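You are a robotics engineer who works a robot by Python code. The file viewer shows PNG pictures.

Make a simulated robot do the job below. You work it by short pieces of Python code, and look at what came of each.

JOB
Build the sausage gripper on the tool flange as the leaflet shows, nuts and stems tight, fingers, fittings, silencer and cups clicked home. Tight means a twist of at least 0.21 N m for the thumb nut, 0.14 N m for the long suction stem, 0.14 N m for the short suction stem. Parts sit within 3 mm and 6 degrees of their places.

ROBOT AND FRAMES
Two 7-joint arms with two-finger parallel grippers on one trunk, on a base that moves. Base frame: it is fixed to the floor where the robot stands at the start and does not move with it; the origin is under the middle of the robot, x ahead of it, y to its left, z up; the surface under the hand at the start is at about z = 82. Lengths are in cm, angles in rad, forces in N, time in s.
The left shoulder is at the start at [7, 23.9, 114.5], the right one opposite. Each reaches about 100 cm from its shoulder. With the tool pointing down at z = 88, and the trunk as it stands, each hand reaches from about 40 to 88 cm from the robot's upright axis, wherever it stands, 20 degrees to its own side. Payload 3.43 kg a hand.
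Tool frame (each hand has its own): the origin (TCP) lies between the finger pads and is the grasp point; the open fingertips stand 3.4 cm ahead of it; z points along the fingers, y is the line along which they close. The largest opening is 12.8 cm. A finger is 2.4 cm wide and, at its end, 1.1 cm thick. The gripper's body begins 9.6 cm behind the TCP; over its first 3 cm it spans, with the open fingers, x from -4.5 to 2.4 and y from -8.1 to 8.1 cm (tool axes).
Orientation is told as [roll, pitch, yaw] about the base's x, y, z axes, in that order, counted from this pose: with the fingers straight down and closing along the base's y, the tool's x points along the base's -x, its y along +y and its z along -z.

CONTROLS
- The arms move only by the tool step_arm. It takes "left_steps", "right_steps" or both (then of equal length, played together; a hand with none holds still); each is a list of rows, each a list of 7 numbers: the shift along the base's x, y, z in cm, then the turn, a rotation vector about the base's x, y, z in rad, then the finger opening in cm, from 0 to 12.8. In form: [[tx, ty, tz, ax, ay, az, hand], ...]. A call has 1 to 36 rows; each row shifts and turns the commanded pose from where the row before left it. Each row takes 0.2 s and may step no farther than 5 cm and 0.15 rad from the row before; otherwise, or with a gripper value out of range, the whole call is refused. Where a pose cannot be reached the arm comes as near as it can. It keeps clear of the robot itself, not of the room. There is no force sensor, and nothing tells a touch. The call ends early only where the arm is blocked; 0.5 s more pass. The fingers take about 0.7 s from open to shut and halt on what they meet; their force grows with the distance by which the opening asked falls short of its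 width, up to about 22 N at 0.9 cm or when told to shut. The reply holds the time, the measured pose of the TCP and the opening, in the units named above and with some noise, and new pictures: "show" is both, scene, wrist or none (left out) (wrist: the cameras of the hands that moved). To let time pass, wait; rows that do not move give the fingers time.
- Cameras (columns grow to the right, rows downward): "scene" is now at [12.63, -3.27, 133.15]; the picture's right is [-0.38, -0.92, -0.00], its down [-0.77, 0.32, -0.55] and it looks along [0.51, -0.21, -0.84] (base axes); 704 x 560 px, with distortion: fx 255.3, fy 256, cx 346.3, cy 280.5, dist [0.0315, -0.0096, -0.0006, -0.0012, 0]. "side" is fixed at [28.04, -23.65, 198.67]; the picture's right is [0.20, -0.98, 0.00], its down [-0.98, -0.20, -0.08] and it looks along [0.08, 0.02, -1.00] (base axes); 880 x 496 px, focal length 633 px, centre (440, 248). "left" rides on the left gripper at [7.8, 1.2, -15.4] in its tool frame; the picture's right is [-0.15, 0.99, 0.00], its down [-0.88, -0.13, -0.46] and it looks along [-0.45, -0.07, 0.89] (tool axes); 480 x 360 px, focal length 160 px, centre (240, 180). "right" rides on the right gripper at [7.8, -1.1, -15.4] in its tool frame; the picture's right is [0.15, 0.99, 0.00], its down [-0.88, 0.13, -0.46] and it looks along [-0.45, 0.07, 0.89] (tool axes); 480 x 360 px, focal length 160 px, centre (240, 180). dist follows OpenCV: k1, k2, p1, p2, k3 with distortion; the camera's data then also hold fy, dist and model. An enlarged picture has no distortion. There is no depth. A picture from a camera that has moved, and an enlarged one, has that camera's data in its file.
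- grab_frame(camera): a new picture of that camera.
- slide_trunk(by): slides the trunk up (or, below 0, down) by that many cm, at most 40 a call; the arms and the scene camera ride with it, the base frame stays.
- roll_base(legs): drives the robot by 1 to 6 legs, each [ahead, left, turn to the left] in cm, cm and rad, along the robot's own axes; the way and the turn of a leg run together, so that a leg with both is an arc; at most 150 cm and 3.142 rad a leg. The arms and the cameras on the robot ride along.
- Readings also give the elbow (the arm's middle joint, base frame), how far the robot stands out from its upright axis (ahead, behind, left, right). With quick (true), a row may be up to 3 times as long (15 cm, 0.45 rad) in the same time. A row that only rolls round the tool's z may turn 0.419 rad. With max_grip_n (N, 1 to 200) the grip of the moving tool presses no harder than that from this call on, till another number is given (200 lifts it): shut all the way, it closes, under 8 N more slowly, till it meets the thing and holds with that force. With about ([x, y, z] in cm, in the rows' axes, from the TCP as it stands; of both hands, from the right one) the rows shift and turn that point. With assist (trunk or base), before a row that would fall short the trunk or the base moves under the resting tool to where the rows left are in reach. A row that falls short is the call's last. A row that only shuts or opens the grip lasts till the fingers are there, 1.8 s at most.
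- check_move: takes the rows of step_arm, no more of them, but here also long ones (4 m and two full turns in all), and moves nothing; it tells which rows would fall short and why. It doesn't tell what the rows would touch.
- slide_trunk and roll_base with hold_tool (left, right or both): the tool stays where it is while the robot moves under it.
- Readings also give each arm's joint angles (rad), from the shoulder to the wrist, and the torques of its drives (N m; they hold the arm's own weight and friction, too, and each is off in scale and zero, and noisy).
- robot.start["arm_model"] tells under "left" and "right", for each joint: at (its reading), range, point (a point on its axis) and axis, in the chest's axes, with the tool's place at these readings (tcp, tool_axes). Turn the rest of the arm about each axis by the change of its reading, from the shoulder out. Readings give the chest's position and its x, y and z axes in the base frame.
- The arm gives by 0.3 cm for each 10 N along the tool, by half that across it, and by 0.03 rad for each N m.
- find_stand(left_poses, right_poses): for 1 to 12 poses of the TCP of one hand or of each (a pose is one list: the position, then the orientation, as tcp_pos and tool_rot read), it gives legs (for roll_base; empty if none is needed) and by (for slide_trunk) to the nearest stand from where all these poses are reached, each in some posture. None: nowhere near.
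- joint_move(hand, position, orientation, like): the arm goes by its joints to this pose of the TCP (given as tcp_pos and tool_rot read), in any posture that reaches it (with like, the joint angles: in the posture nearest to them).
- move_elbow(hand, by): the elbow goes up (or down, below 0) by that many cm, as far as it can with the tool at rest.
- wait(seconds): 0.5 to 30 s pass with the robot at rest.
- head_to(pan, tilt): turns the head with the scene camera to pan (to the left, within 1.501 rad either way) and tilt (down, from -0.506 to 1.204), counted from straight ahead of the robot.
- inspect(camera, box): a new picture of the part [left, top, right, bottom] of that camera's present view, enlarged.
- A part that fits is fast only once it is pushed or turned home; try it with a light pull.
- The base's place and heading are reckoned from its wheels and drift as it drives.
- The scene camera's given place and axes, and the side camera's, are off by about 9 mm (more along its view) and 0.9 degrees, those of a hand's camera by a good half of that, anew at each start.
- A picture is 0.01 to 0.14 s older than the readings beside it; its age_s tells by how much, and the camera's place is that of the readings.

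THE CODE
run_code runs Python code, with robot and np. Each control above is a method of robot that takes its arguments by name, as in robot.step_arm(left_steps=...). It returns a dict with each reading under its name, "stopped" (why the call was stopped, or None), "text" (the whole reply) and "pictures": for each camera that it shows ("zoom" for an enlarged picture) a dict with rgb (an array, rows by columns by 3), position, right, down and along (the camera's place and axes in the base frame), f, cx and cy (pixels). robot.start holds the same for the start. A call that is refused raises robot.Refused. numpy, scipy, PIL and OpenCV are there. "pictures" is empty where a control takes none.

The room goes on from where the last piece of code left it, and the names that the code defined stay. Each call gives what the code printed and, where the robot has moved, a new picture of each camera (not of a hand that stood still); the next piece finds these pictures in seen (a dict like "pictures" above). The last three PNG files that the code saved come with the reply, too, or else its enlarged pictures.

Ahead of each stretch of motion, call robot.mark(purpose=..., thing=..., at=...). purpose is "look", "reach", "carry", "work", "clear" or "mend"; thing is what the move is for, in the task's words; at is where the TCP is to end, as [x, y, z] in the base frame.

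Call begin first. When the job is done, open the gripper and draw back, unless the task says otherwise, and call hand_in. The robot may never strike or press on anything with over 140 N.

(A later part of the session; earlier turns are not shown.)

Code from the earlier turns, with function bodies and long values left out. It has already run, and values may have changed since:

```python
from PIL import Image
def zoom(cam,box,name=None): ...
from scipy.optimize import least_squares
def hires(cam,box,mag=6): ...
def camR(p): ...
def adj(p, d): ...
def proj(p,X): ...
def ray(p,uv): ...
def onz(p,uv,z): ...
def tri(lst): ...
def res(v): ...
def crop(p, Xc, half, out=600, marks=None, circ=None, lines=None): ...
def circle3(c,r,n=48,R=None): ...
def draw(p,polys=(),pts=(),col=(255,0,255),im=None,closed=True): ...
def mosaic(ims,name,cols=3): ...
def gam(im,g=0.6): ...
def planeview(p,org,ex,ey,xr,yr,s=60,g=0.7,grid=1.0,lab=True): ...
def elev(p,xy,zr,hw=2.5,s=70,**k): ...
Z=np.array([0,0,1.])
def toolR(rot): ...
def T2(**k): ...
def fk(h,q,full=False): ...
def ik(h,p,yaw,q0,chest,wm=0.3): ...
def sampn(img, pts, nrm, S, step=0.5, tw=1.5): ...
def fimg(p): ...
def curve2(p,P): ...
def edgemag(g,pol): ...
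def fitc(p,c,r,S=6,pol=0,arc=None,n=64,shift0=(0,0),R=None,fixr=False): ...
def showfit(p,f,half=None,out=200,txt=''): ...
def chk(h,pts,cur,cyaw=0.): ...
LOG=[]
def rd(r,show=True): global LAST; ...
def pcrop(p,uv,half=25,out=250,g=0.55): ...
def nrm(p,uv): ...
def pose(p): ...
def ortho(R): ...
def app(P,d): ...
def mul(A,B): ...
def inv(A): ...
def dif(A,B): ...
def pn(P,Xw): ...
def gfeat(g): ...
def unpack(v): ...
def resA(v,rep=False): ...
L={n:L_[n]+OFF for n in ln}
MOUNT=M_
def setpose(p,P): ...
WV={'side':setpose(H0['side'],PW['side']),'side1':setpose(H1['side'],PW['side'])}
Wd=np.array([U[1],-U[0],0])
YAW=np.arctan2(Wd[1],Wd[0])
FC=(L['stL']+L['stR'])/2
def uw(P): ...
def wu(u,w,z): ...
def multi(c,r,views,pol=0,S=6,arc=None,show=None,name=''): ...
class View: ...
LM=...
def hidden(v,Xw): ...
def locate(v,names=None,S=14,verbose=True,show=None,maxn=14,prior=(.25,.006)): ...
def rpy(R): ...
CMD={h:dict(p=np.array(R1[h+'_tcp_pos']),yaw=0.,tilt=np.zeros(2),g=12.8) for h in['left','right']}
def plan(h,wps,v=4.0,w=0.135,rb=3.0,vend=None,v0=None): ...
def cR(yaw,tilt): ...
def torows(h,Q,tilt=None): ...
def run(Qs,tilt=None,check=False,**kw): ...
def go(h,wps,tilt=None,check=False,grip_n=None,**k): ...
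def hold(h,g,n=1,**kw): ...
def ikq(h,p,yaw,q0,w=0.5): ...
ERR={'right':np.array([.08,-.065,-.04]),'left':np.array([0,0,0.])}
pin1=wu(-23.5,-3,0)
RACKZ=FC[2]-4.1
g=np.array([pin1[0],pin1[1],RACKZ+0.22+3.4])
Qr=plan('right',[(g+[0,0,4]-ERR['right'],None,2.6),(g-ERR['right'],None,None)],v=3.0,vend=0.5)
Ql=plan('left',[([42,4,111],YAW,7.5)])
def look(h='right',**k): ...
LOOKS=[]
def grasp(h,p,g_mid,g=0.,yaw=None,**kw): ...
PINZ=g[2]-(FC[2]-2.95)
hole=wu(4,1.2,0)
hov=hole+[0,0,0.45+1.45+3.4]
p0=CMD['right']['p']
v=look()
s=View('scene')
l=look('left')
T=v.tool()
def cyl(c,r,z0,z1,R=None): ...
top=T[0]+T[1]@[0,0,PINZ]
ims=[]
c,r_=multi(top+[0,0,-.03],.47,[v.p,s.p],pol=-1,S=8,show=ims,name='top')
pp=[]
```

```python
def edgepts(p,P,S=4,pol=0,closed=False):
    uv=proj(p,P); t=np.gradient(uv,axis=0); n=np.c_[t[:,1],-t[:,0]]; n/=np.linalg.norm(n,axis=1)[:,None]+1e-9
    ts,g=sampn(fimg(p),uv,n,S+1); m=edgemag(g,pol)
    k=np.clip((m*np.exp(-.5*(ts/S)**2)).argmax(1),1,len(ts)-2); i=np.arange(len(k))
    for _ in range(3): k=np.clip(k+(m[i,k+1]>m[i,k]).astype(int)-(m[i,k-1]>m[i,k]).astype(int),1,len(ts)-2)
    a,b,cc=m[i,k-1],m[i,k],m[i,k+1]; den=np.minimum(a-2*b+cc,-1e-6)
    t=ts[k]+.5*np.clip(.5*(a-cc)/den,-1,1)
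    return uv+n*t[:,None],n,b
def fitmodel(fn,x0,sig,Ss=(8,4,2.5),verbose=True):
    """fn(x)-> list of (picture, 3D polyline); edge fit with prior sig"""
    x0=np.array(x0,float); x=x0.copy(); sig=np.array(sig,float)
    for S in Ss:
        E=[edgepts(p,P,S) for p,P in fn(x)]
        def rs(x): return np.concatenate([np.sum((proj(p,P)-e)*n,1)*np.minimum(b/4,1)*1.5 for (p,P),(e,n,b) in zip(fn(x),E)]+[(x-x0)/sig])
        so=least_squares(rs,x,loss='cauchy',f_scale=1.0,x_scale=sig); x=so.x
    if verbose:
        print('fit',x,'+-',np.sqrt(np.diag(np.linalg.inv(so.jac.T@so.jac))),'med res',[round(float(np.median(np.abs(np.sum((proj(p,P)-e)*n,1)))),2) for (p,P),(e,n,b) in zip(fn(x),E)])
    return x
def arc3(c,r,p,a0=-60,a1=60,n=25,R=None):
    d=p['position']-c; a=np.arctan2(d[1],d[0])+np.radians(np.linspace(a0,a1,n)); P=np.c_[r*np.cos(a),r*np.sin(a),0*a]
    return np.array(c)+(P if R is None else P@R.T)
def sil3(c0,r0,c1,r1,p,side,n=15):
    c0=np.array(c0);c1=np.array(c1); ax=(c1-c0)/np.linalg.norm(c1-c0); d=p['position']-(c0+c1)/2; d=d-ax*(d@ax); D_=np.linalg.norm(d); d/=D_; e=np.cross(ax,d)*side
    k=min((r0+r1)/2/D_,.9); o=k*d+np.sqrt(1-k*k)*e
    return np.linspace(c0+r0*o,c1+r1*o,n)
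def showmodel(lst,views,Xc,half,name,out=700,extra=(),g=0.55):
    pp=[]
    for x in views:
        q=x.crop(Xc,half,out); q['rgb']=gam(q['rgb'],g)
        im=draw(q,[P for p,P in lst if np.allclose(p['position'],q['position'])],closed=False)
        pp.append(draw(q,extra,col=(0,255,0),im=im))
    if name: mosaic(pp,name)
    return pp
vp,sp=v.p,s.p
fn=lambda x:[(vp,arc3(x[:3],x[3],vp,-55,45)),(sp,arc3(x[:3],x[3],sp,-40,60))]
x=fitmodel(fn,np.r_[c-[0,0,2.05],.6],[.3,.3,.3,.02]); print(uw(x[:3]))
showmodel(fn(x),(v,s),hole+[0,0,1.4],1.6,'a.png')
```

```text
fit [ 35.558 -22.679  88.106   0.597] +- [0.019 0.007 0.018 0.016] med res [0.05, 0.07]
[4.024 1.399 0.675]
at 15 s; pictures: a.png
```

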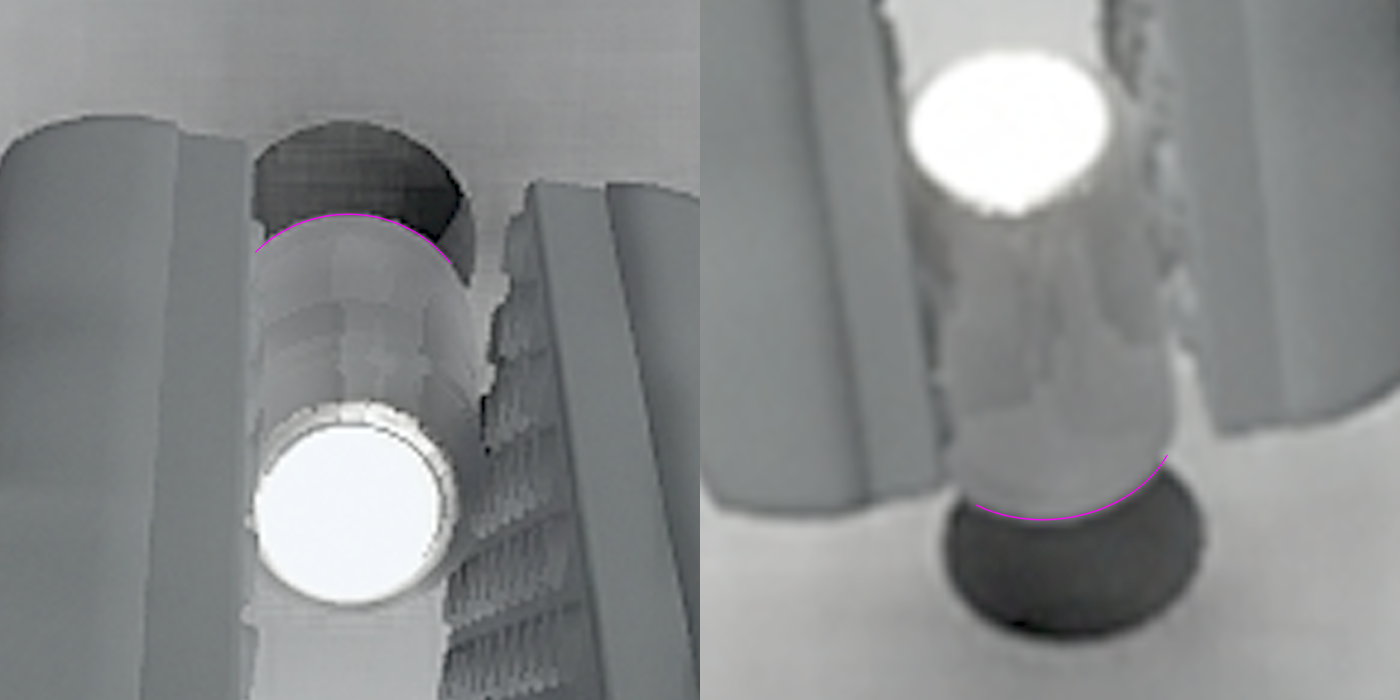

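```python
pin_t=(x[:3]-T[0])@T[1]; print(pin_t)
d=hole-x[:3]; d[2]=-0.35
p0=CMD['right']['p']
def lin(h,ps,yaws=None,gs=None,tilt=None,**kw):
    c=CMD[h]; n=len(ps); yaws=[c['yaw']]*n if yaws is None else yaws; gs=[c['g']]*n if gs is None else gs
    return run({h:np.array([np.r_[c['p'],c['yaw'],c['g']]]+[np.r_[p,y,g] for p,y,g in zip(ps,yaws,gs)])},None if tilt is None else {h:tilt},**kw)
r=lin('right',[p0+d])
v=look(); T=v.tool(); print('pin at',uw(T[0]+T[1]@pin_t))
```

```text
[-0.103 -0.007  4.575]
right t 16.0 rows 1 cmd [ 35.158 -22.664  92.381  -0.158   0.   ] read-cmd [ 0.162 -0.016 -0.041] rot [-0.002, -0.007, -0.158] grip 1.08 
  q [1.475, 0.604, -1.405, 2.175, 1.559, -1.71, 1.719] tq [21.17, -0.21, 6.22, -0.86, 0.03, -0.12, -0.21] chest [-12.21, -10.28, 114.66]
right loc [-0.179 -0.253  0.125] [-2.063  1.445  1.283] fhR:0.1 stL:0.1 stR:0.1 bbG:0.1 bsG:0.0 bdG:0.1 oL:0.1 oR:0.0 stemG:2.5 rim:0.1
right TCP [ 35.374 -22.697  92.437] uw [3.978 1.22  5.006] err [ 0.217 -0.033  0.056] tilt/yaw err [-0.777 -5.908 -0.264]
pin at [3.967 1.35  0.432]
at 16 s; pictures: scene, side, 422_zoom.png, 423_zoom.png, 424_zoom.png
```

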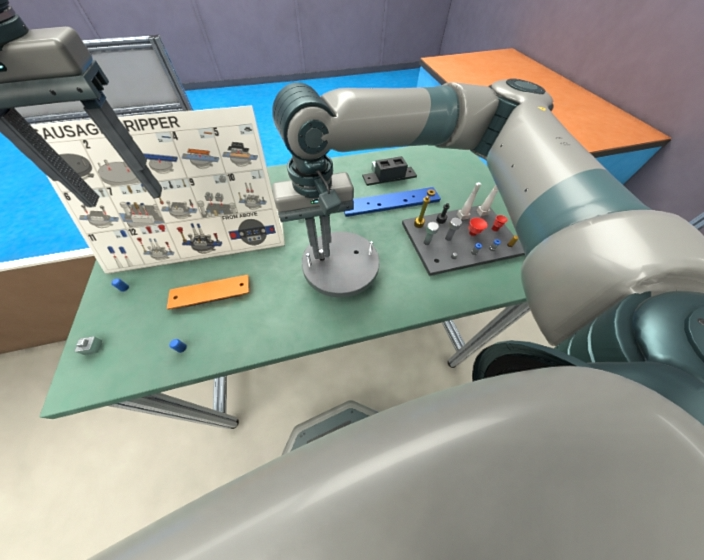

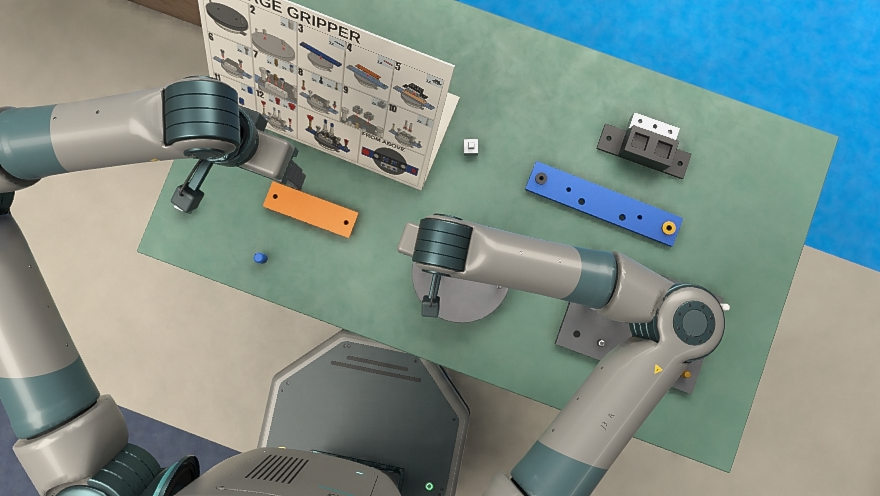

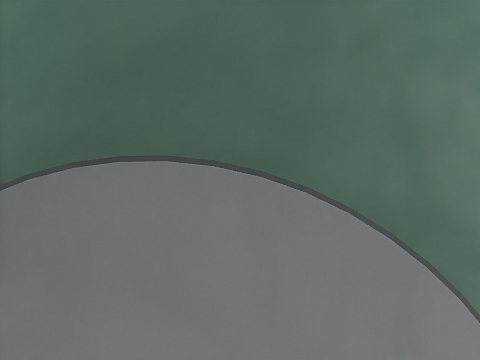

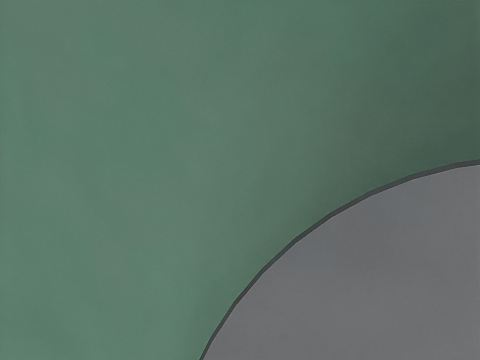

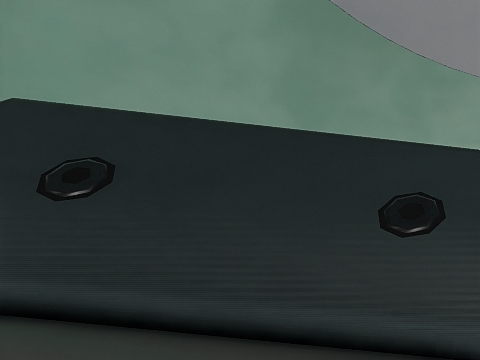

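```python
blank=lambda:Image.fromarray(np.zeros((4,4,3),np.uint8)).save('a.png')
r=rd(robot.wait(seconds=1.0),False); print(r['time'],r['right_joint angles'],r['right_joint torques'])
v=look(); T=v.tool(); print('pin at',uw(T[0]+T[1]@pin_t)); blank()
```

```text
17.0 [1.475, 0.604, -1.405, 2.175, 1.559, -1.71, 1.719] [21.75, -0.7, 6.5, -1.08, 0.12, -0.19, -0.24]
right loc [-0.174 -0.294  0.143] [-2.473  1.526  1.296] fhR:0.1 stL:0.1 stR:0.2 bbG:0.2 bsG:0.1 bdG:0.1 oL:0.1 oR:0.1 capA:0.3 stemG:2.5 rim:0.1
right TCP [ 35.344 -22.688  92.386] uw [3.981 1.189 4.956] err [ 0.186 -0.024  0.006] tilt/yaw err [-0.438 -6.386 -0.354]
pin at [3.972 1.321 0.382]
at 17 s; pictures: scene, side
```

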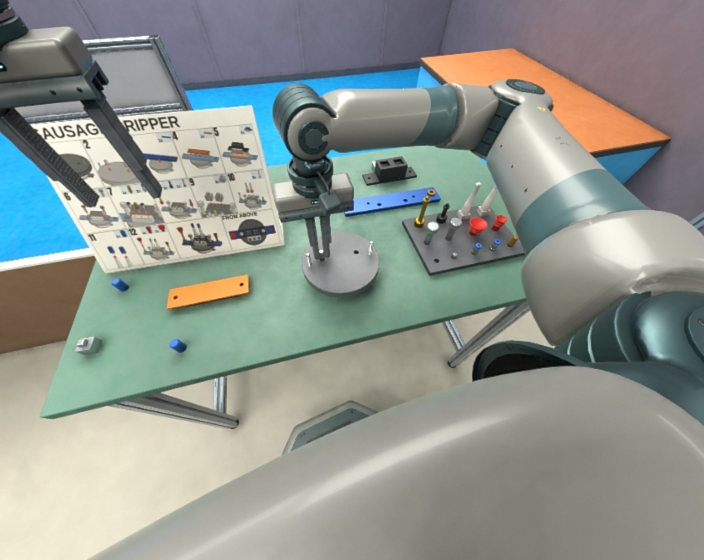

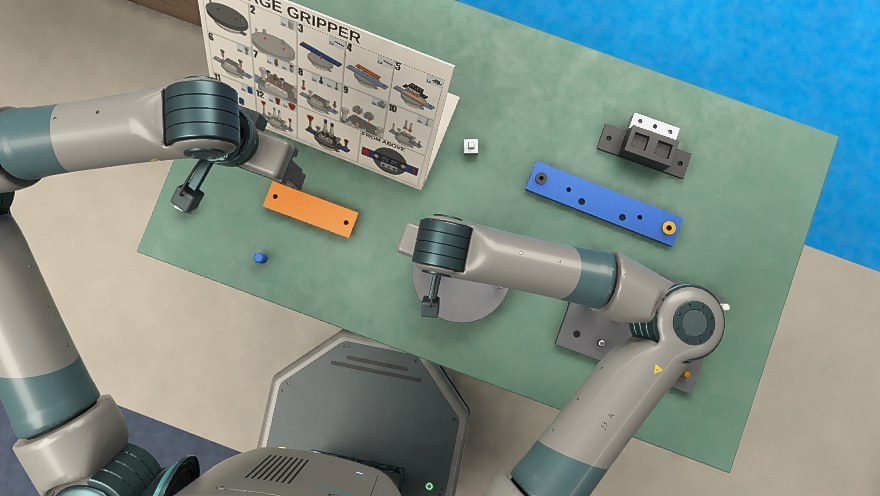

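```python
CH=np.mean([l_['chest position'] for l_ in LOG if 'chest position' in l_],0); CA=np.mean([l_['chest axes'] for l_ in LOG],0); CA=ortho(CA.T); print(CH,CA)
for l_ in LOG:
    p,R=fk('right',l_['right_joint angles']); print(l_['time'],CH+CA@p,rpy(CA@R),l_['right_tcp_pos'],l_['right_tool_rot'],l_['chest position'],l_['right_joint torques'])
for x in LOOKS: print(x[0],x[1],x[1]+x[4],x[3],x[5])
def jac(h,q):
    p,R,pts,axs=fk(h,q,True); return np.r_[np.cross(axs,p-pts).T,axs.T]
print(jac('right',LAST['right_joint angles']))
s=View('scene'); locate(s); vp,sp=v.p,s.p
fn=lambda x:[(vp,arc3(x[:3],.6,vp,-55,45)),(sp,arc3(x[:3],.6,sp,-40,60))]
v.around(hole,2); s.around(hole,2); vp,sp=v.p,s.p
x=fitmodel(fn,T[0]+T[1]@pin_t,[.2,.2,.2],Ss=(4,2.5)); print(uw(x[:3]))
showmodel(fn(x),(v,s),hole+[0,0,.5],1.2,'a.png',extra=[circle3(hole,.62)])
```

```text
[-12.31  -10.357 114.507] [[ 1.     0.002  0.004]
 [-0.002  1.    -0.001]
 [-0.004  0.001  1.   ]]
2.2 [ 25.528 -63.379 111.188] [-0.003 -0.001 -0.001] [25.89, -63.81, 110.78] [0.003, 0.003, -0.001] [-12.32, -10.56, 114.39] [8.29, 20.38, 5.71, -3.83, 0.04, -0.26, -0.26]
7.4 [ 26.605 -48.85  100.36 ] [-0.002  0.    -0.159] [27.05, -49.26, 100.01] [0.003, 0.004, -0.159] [-12.32, -10.57, 114.41] [12.04, -1.19, 5.62, -2.49, 0.23, -0.24, -0.18]
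10.7 [ 26.484 -48.942  87.271] [-0.003 -0.002 -0.16 ] [26.75, -49.06, 86.94] [-0.001, -0.001, -0.158] [-12.44, -10.27, 114.38] [11.46, 3.92, 5.53, -0.25, 0.13, -0.18, -0.24]
11.4 [ 26.518 -48.957  87.265] [-0.004 -0.011 -0.159] [26.73, -49.08, 86.91] [0.0, -0.007, -0.158] [-12.46, -10.26, 114.39] [10.46, 4.54, 4.97, -0.4, 0.25, -0.32, -0.26]
15.5 [ 35.072 -22.552  92.83 ] [-0.002 -0.009 -0.159] [35.35, -22.57, 92.75] [-0.002, -0.007, -0.158] [-12.21, -10.28, 114.66] [21.12, 0.07, 6.63, -1.47, 0.15, -0.18, -0.27]
16.0 [ 34.952 -22.551  92.499] [-0.003 -0.01  -0.158] [35.32, -22.68, 92.34] [-0.002, -0.007, -0.158] [-12.21, -10.28, 114.66] [21.17, -0.21, 6.22, -0.86, 0.03, -0.12, -0.21]
17.0 [ 34.952 -22.551  92.499] [-0.003 -0.01  -0.158] [35.31, -22.67, 92.33] [-0.002, -0.007, -0.158] [-12.21, -10.28, 114.66] [21.75, -0.7, 6.5, -1.08, 0.12, -0.19, -0.24]
right [ 26.791 -49.099  86.991] [ 26.789 -49.077  86.977] [-0.003 -0.004] [ 0.002  0.002 -0.   ]
right [ 35.358 -22.671  92.731] [ 35.428 -22.649  92.68 ] [-0.003 -0.004] [-0.    -0.007  0.   ]
left [ 42.   4. 111.] [ 41.82    4.047 110.981] [-0.002 -0.003] [-0.003  0.003 -0.002]
right [ 35.158 -22.664  92.381] [ 35.374 -22.697  92.437] [-0.003 -0.004] [-0.001 -0.006 -0.   ]
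right [ 35.158 -22.664  92.381] [ 35.344 -22.688  92.386] [-0.003 -0.004] [-0.    -0.006 -0.   ]
[[ 21.908  11.541  13.322 -30.374 -23.368   0.188   0.001]
 [  0.098 -42.609  14.934   3.703   0.185  23.6     0.003]
 [ 40.756  -0.967  32.605   0.43   -0.303  -0.117  -0.   ]
 [  0.     -0.092   0.82   -0.002   0.006   1.      0.013]
 [ -1.     -0.002  -0.568  -0.133   0.991  -0.008  -0.005]
 [  0.002  -0.996  -0.075   0.991   0.133   0.013  -1.   ]]
scene loc [-0.028  0.032  0.001] [ 0.415  0.025 -0.164] fhR:0.1 stL:0.3 stR:0.1 bbG:0.2 bsK:0.2 bsG:0.2 bdK:0.0 bdG:0.1 eL:0.2 eR:0.1 oL:0.3 oR:0.2 capA:0.4 capB:0.2 fit1:0.2 fit2:0.1 cupB:0.1 cupS:0.2 pin2:0.3 stemG:0.3 stemK:0.2 nut1:0.4 nut2:0.8 rim:0.1
fit [ 35.469 -22.719  87.832] +- [0.008 0.006 0.018] med res [0.04, 0.09]
[3.971 1.318 0.402]
at 17 s; pictures: a.png
```

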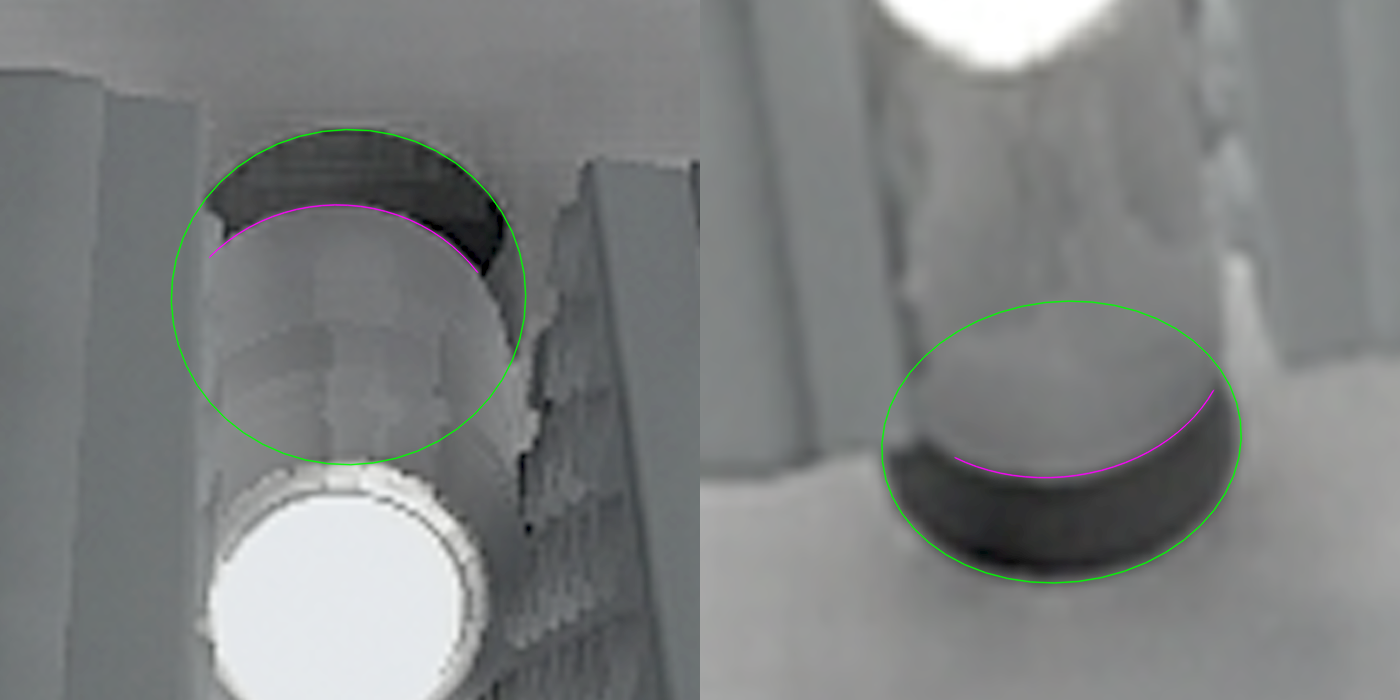

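```python
d=hole-x[:3]; d[2]=-0.15; print(d)
T0=T
r=lin('right',[CMD['right']['p']+d])
v=look(); T=v.tool(); print('pin at',uw(T[0]+T[1]@pin_t),'moved',T[0]-T0[0]); blank()
```

```text
[-0.112  0.048 -0.15 ]
right t 17.6 rows 1 cmd [ 35.046 -22.617  92.231  -0.158   0.   ] read-cmd [ 0.144 -0.113  0.059] rot [-0.002, -0.007, -0.158] grip 1.08 
  q [1.473, 0.604, -1.407, 2.182, 1.555, -1.709, 1.726] tq [21.27, 0.02, 6.55, -0.78, 0.14, -0.17, -0.25] chest [-12.21, -10.28, 114.66]
right loc [-0.062 -0.104 -0.134] [-1.964 -0.014  0.844] fhR:0.1 stL:0.1 stR:0.1 bbG:0.2 bsG:0.0 bdG:0.0 oL:0.1 oR:0.0 stemG:2.5 rim:0.1
right TCP [ 35.17  -22.629  92.229] uw [4.012 1.008 4.798] err [ 0.124 -0.012 -0.002] tilt/yaw err [-0.742 -6.505 -0.2  ]
pin at [4.002 1.14  0.225] moved [-0.174  0.059 -0.157]
at 18 s; pictures: scene, side
```

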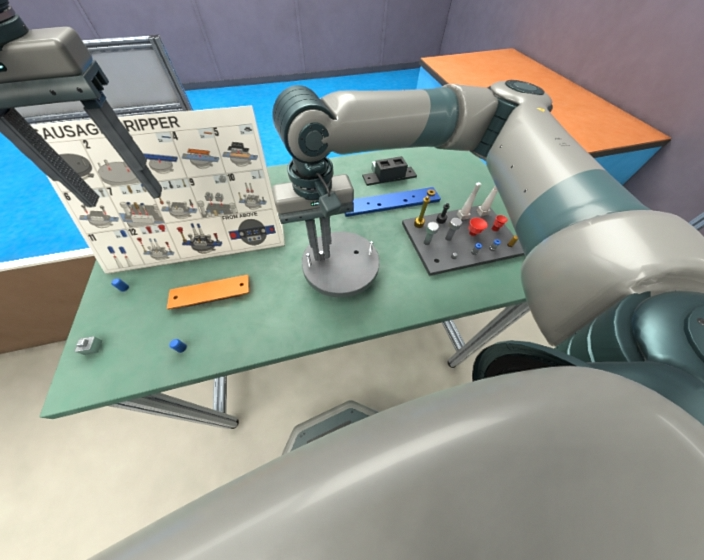

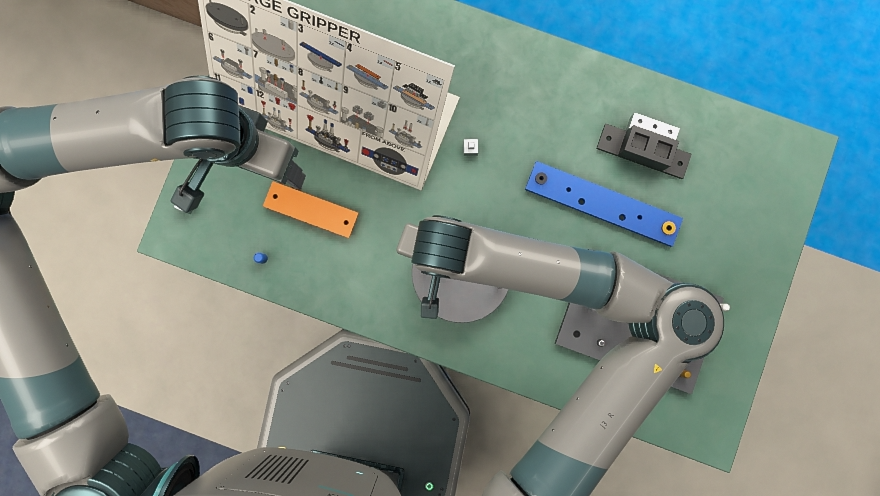

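```python
p0=CMD['right']['p']+0.03*Wd
r=lin('right',[p0-[0,0,z] for z in (.25,.55,.9,1.2)])
v=look(); T=v.tool(); s=View('scene'); locate(s,verbose=False)
top=T[0]+T[1]@[-0.13,0.008,2.52]; v.around(top,1.5); s.around(top,1.5)
c,r_=multi(top,.45,[v.p,s.p],pol=-1,S=8,name='top'); print('in tool',(c-T[0])@T[1])
showmodel([],(v,s),hole+[0,0,.5],1.8,'a.png',extra=[circle3(hole,.62),circle3(c,.45)])
```

```text
right t 18.7 rows 4 cmd [ 35.076 -22.621  91.031  -0.158   0.   ] read-cmd [ 0.234 -0.029  0.149] rot [-0.002, -0.01, -0.16] grip 1.08 
  q [1.454, 0.604, -1.417, 2.185, 1.527, -1.7, 1.726] tq [19.93, -0.37, 5.52, 0.36, 0.86, -0.02, -0.26] chest [-12.17, -10.29, 114.66]
right loc [-0.069 -0.043  0.037] [-1.682  1.148  0.836] fhR:0.1 stL:0.2 stR:0.1 bbG:0.1 bsG:0.0 bdG:0.0 oL:0.1 oR:0.0 rim:0.1
right TCP [ 35.195 -22.614  91.158] uw [4.031 1.03  3.728] err [0.119 0.007 0.128] tilt/yaw err [ -0.165 -10.537  -0.659]
top [ 35.439 -22.662  88.536] r 0.428 [[0.0, 0.0], [0.0, 0.0]] [4.022 1.278 1.105]
in tool [-0.221 -0.008  2.625]
at 19 s; pictures: scene, right, side, a.png
```

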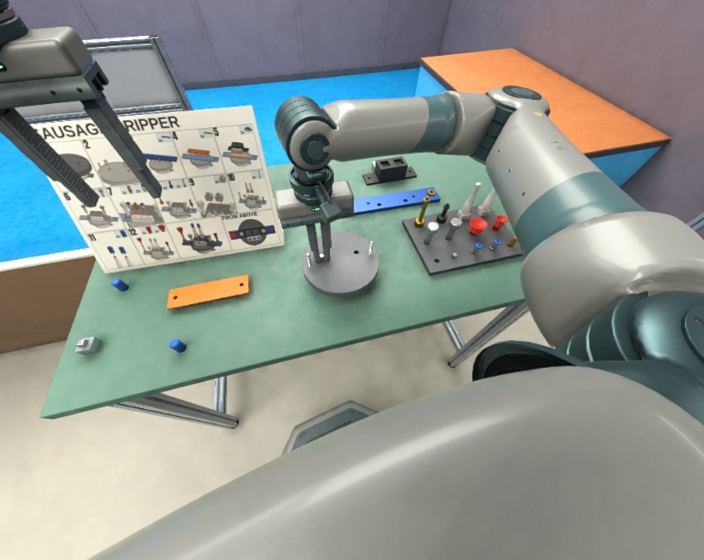

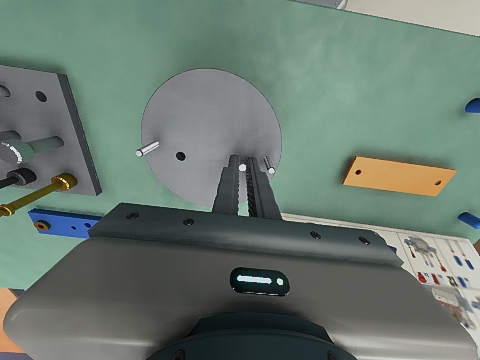

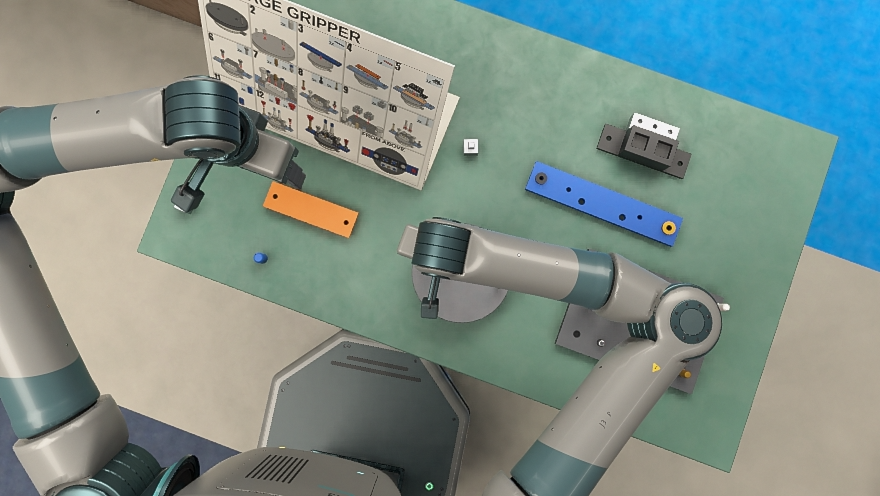

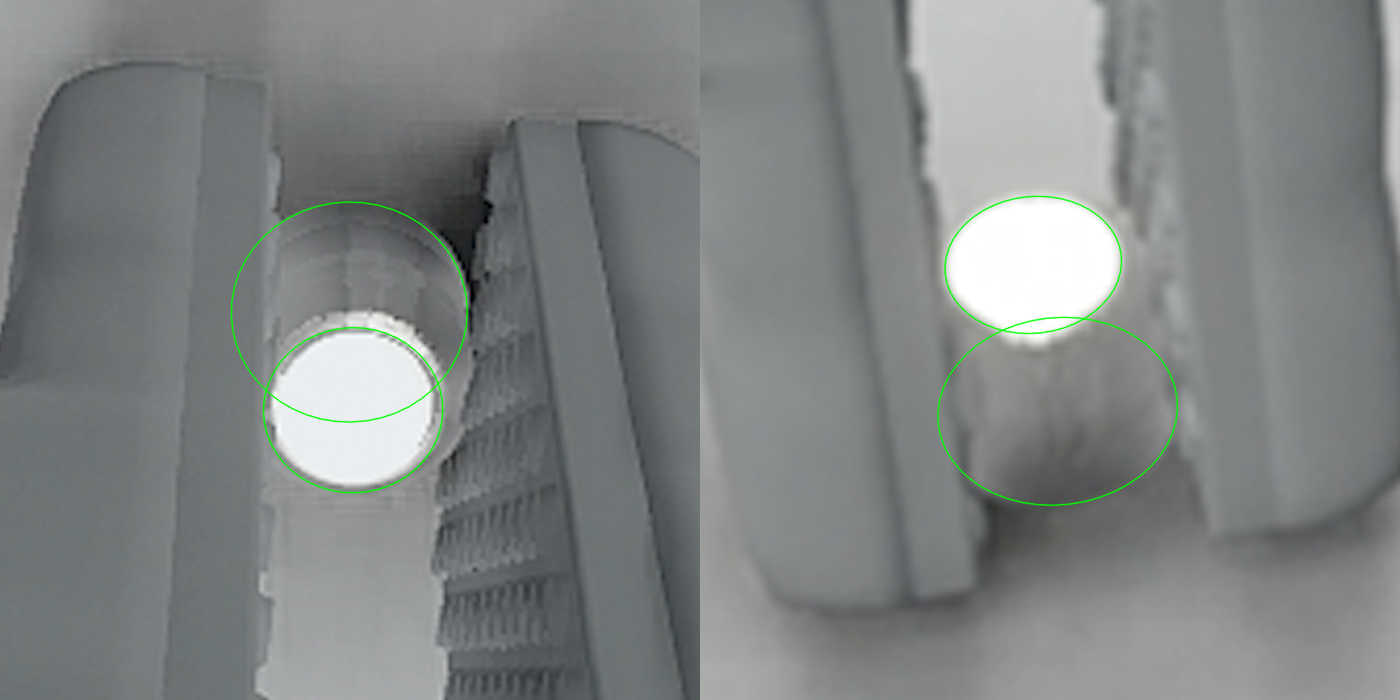

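```python
robot.mark(purpose='clear',thing='dowel pin 1',at=[float(x) for x in CMD['right']['p']+[0,0,1.2]])
p0=CMD['right']['p']
r=lin('right',[p0,p0+[0,0,1.2]],gs=[2.2,2.2])
v=look(); T=v.tool(); s=View('scene'); locate(s,verbose=False)
top=hole+[0,0,1.0]; v.around(top,1.5); s.around(top,1.5)
c,r_=multi(top,.45,[v.p,s.p],pol=-1,S=8,name='top')
l=View('left'); locate(l,verbose=False)
showmodel([],(v,s),hole+[0,0,.5],1.5,'a.png',extra=[circle3(hole,.62),circle3(c,r_),circle3(hole+[0,0,1.0],.4)])
```

```text
right t 19.9 rows 2 cmd [ 35.076 -22.621  92.231  -0.158   2.2  ] read-cmd [-0.236  0.031 -0.031] rot [0.0, -0.002, -0.159] grip 2.18 
  q [1.471, 0.604, -1.401, 2.183, 1.56, -1.709, 1.728] tq [21.72, -0.83, 6.37, -1.32, 0.23, -0.28, -0.29] chest [-12.23, -10.27, 114.66]
right loc [-0.018 -0.295  0.026] [-4.089 -1.091  1.853] fhR:0.1 stL:0.0 stR:0.2 bbG:0.2 bsG:0.1 bdG:0.0 oL:0.1 oR:0.0 capA:0.2 stemG:2.4 rim:0.1
right TCP [ 34.964 -22.562  92.258] uw [4.046 0.794 4.827] err [-0.112  0.059  0.027] tilt/yaw err [ 2.192 -1.975 -0.646]
top [ 35.367 -22.654  88.482] r 0.459 [[0.2, 0.1], [0.1, 0.0]] [4.019 1.206 1.051]
at 20 s; pictures: scene, right, side, a.png
```

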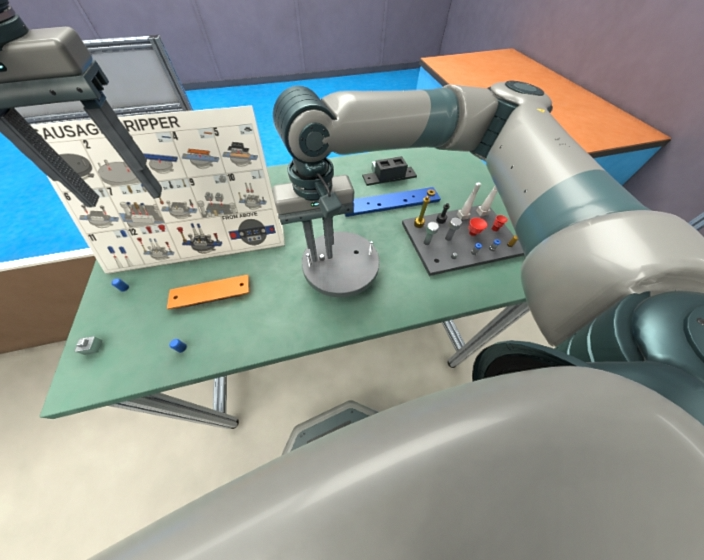

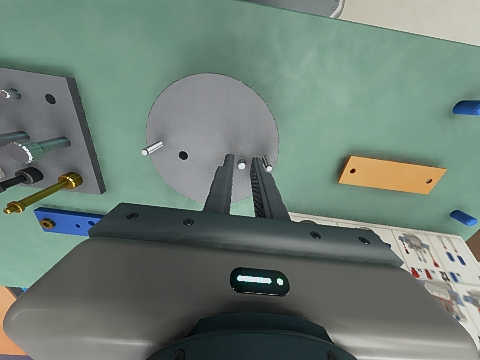

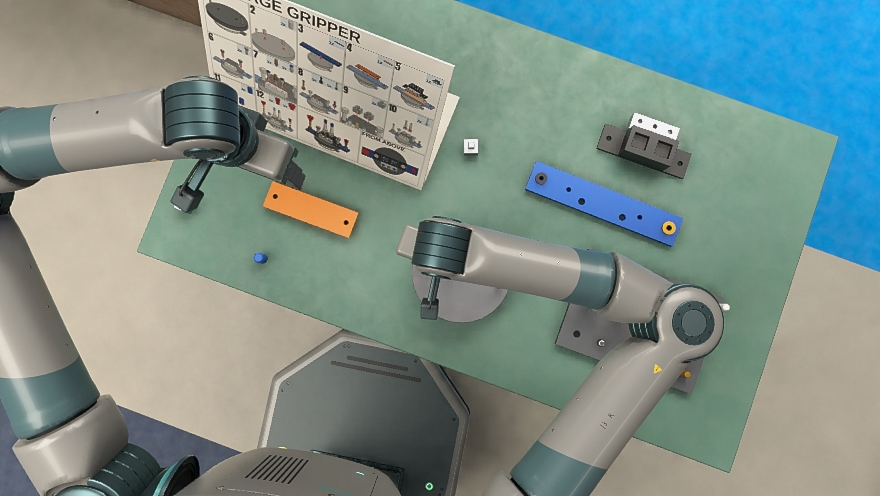

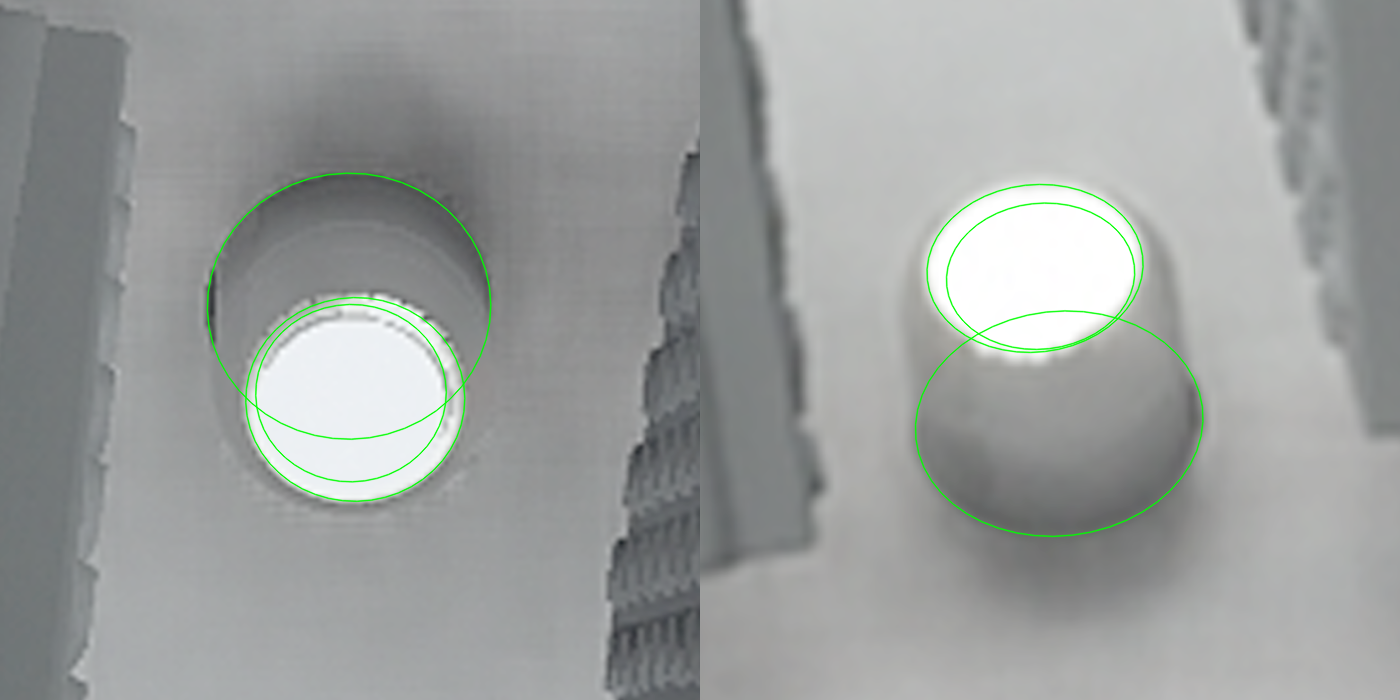

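```python
for n in ['pin1','fhL','stemG']: LM.pop(n,None)
LM['capA']=(LM['capA'][0],.68,-1,2.0); LM['capB']=(LM['capB'][0],.68,-1,2.0)
pin2=wu(-28,-3,0); g=np.array([pin2[0],pin2[1],RACKZ+0.22+3.4])
robot.mark(purpose='reach',thing='dowel pin 2',at=[float(x) for x in g])
p0=CMD['right']['p']; e=np.array([.03,.02,-.02])
r=go('right',[([p0[0],p0[1],97],None,None),([g[0]-e[0],g[1]-e[1],97],None,2.4),(g-e,None,None)],rb=[2.5,5],vend=0.5)
v=look(); print('to goal',g-v.tool()[0]); s=View('scene'); locate(s,verbose=False); l=View('left'); locate(l); d_=View('side')
top=hole+[0,0,1.0]
for x_ in (v,s,l,d_): x_.around(top,1.5)
c,r_=multi(top,.46,[s.p,l.p,d_.p],pol=-1,S=6,name='top')
pp=showmodel([],(s,l,d_),hole+[0,0,.5],1.3,None,out=500,extra=[circle3(hole,.62),circle3(hole+[0,0,1.0],.4)])
pp+=showmodel([],(v,s),wu(-23.5,-3,-4.1),1.3,None,out=500,extra=[circle3(wu(-23.5,-3,-4.1),.65),circle3(wu(-23.5,-3,-5.1),.65)],g=0.4)
pp+=showmodel([],(v,),pin2-[0,0,3.5],2.5,None,out=500)
mosaic(pp,'a.png')
```

```text
right t 23.4 rows 15 cmd [ 26.131 -53.628  86.971  -0.158   2.4  ] read-cmd [-0.121 -0.012 -0.121] rot [0.0, -0.006, -0.158] grip 2.36 
  q [1.23, 1.484, -1.344, 2.335, 1.464, -1.506, 1.009] tq [9.13, 5.78, 5.85, -0.12, 0.05, -0.13, -0.21] chest [-12.43, -10.36, 114.66]
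right too few landmarks ['rim']
right TCP [ 26.262 -53.366  87.016] uw [-27.746  -2.939  -0.414] err [0.131 0.262 0.046] tilt/yaw err [ 2.806 -4.462 -0.61 ]
to goal [-0.101 -0.242 -0.066]
left loc [ 0.019  0.094 -0.051] [-0.585 -0.729 -1.69 ] fhR:0.1 stL:0.1 bbK:0.1 bbG:0.1 bsK:0.1 bsG:0.1 bdK:0.1 bdG:0.1 eL:0.2 oL:0.2 oR:0.1 capA:0.2 capB:0.1 stemK:0.5 nut1:1.0 nut2:1.2
top [ 35.361 -22.651  88.473] r 0.466 [[0.1, 0.0], [-0.0, 0.1], [-0.1, -0.0]] [4.021 1.2   1.042]
at 23 s; pictures: scene, right, side, a.png
```

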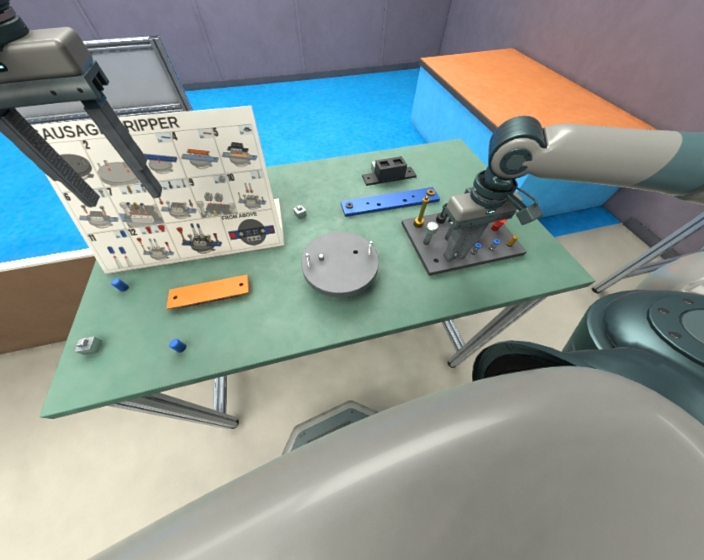

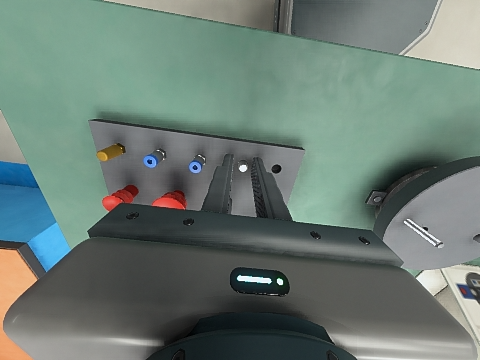

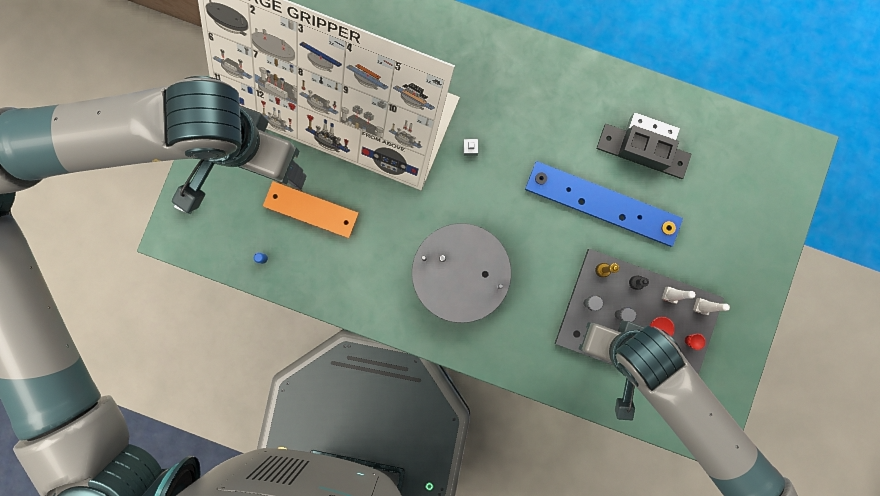

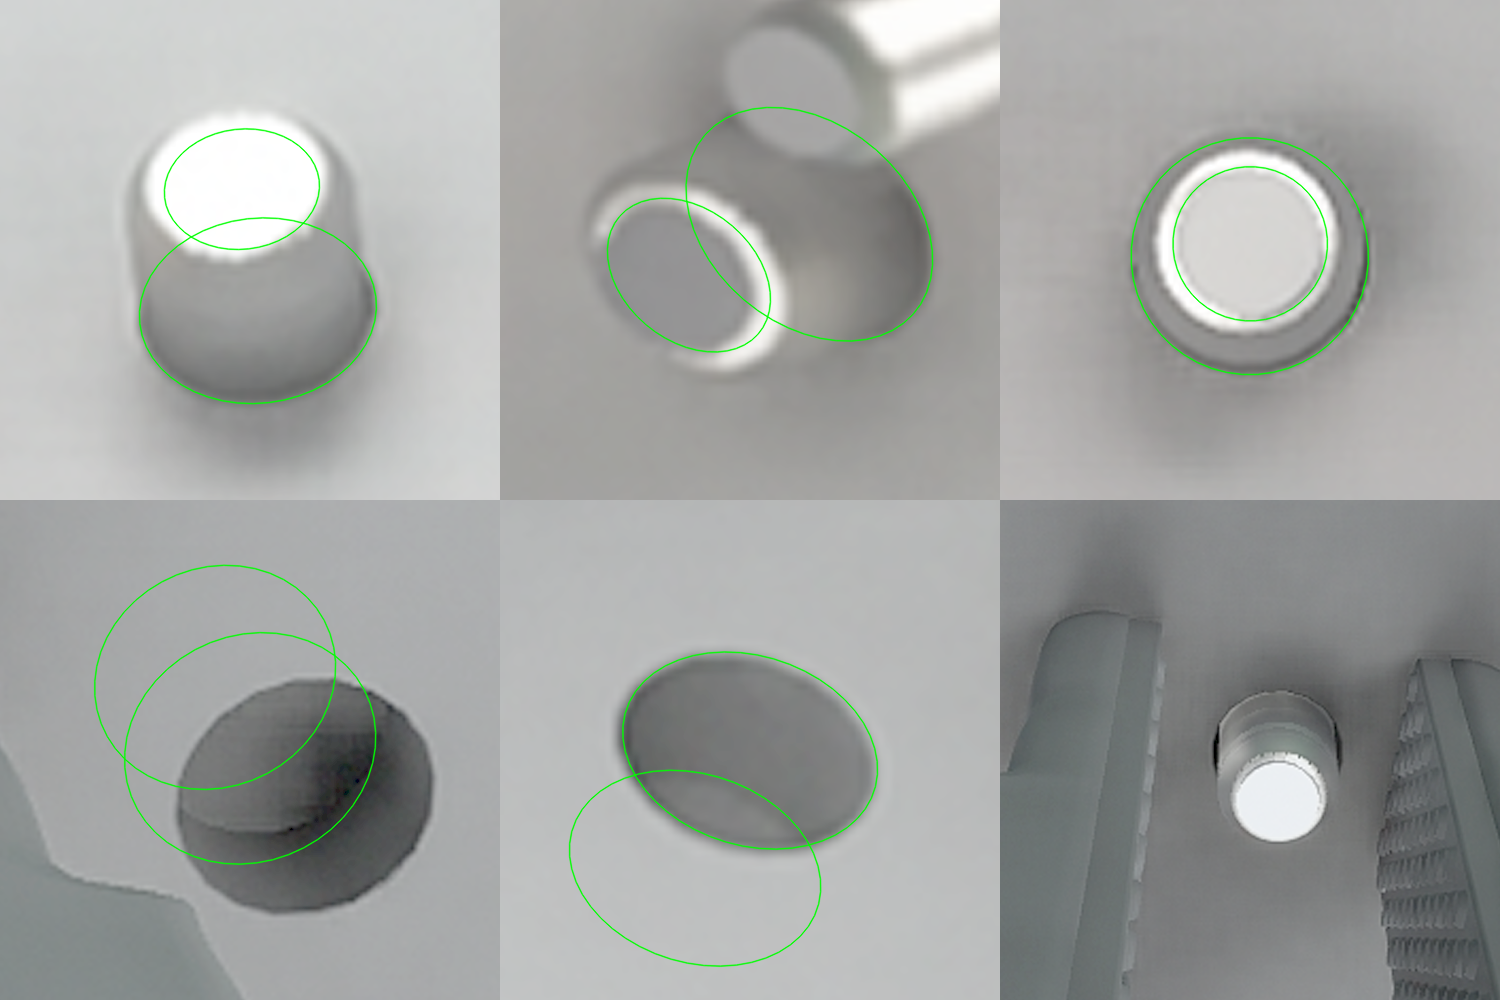

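```python
LM['rh1']=(wu(-23.5,-3,-4.1),.655,1,.5); LM['pinL']=(c,.465,-1,1.0)
def cmdpose(h): c=CMD[h]; return c['p'].copy(),cR(c['yaw'],c['tilt']).as_matrix()@np.diag([-1.,1,-1])
ERR0={'right':np.array([0.03,0,0.]),'left':np.array([-.18,.05,0])}
def look(h='right',S=20,usecmd=True,**k):
    v=View(h)
    if usecmd:
        p,R=cmdpose(h); R=toolR(LAST[h+'_tool_rot']); v.P=mul((p+ERR0[h],R),MOUNT[h])
    else:
        v.P=mul((np.array(LAST[h+'_tcp_pos']),toolR(LAST[h+'_tool_rot'])),MOUNT[h])
    locate(v,S=S,**k); T=v.tool(); c=CMD[h]; e=T[0]-c['p']; a=rpy(T[1]); a[2]=(a[2]-c['yaw']+np.pi)%(2*np.pi)-np.pi
    print(h,'TCP',T[0],'uw',uw(T[0]),'err',e,'tilt/yaw err',a*1000); v.err=e; v.ang=a; LOOKS.append((h,c['p'].copy(),c['yaw'],c['tilt'].copy(),e,a,LAST[h+'_joint angles'])); return v
v=look(); print('to goal',g-v.tool()[0])
pp=showmodel([],(v,),wu(-23.5,-3,-4.1),1.3,None,out=500,extra=[circle3(wu(-23.5,-3,-4.1),.65),circle3(wu(-23.5,-3,-5.2),.65),circle3(wu(-23.5,-3,-5.3),.65)],g=0.4)
bC=(L['bsK']+L['bsG'])/2; bU=L['bbK']-L['bbG']; bU[2]=0; bU/=np.linalg.norm(bU); bW=np.array([bU[1],-bU[0],0]); print(bC,np.arctan2(bW[1],bW[0]))
def seg(a,b,n=20): return np.linspace(a,b,n)
def fn(x):
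    hw,hl,th=x; o=[]
    for k in ['scene0','scene1','right0']:
        o+=[(WV[k],seg(bC-hw*bW-8*bU,bC-hw*bW+12*bU)),(WV[k],seg(bC-hw*bW-8*bU-th*Z,bC-hw*bW+12*bU-th*Z)),(WV[k],seg(bC+hw*bW-8*bU,bC+hw*bW+12*bU))]
    for k in ['left0','left1']:
        o+=[(WV[k],seg(bC+hl*bU-2*bW,bC+hl*bU+2*bW)),(WV[k],seg(bC+hl*bU-2*bW-th*Z,bC+hl*bU+2*bW-th*Z))]
    return o
xb=fitmodel(fn,[2.8,14.5,1.1],[.2,.2,.3],Ss=(4,2.5))
for k in ['left1','scene1']:
    q=crop(WV[k],bC+12*bU,4,500); q['rgb']=gam(q['rgb']); pp.append(draw(q,[P for p,P in fn(xb) if p is WV[k]],closed=False))
mosaic(pp,'a.png')
```

```text
right loc [-0.012 -0.153  0.026] [0.065 0.318 1.791] stR:0.3 fit1:0.2 fit2:0.2 pin2:0.8 rim:0.2 rh1:0.1
right TCP [ 26.036 -53.632  86.877] uw [-28.043  -3.12   -0.553] err [-0.095 -0.004 -0.093] tilt/yaw err [ 1.083 -5.789 -0.983]
to goal [0.125 0.024 0.073]
[ 51.434 -49.924  83.123] -0.18287101000545802
fit [ 2.802 14.496  1.169] +- [0.004 0.005 0.008] med res [0.06, 0.15, 0.08, 0.03, 0.09, 0.09, 0.05, 0.06, 0.3, 0.31, 0.23, 0.14, 0.24]
at 23 s; pictures: a.png
```

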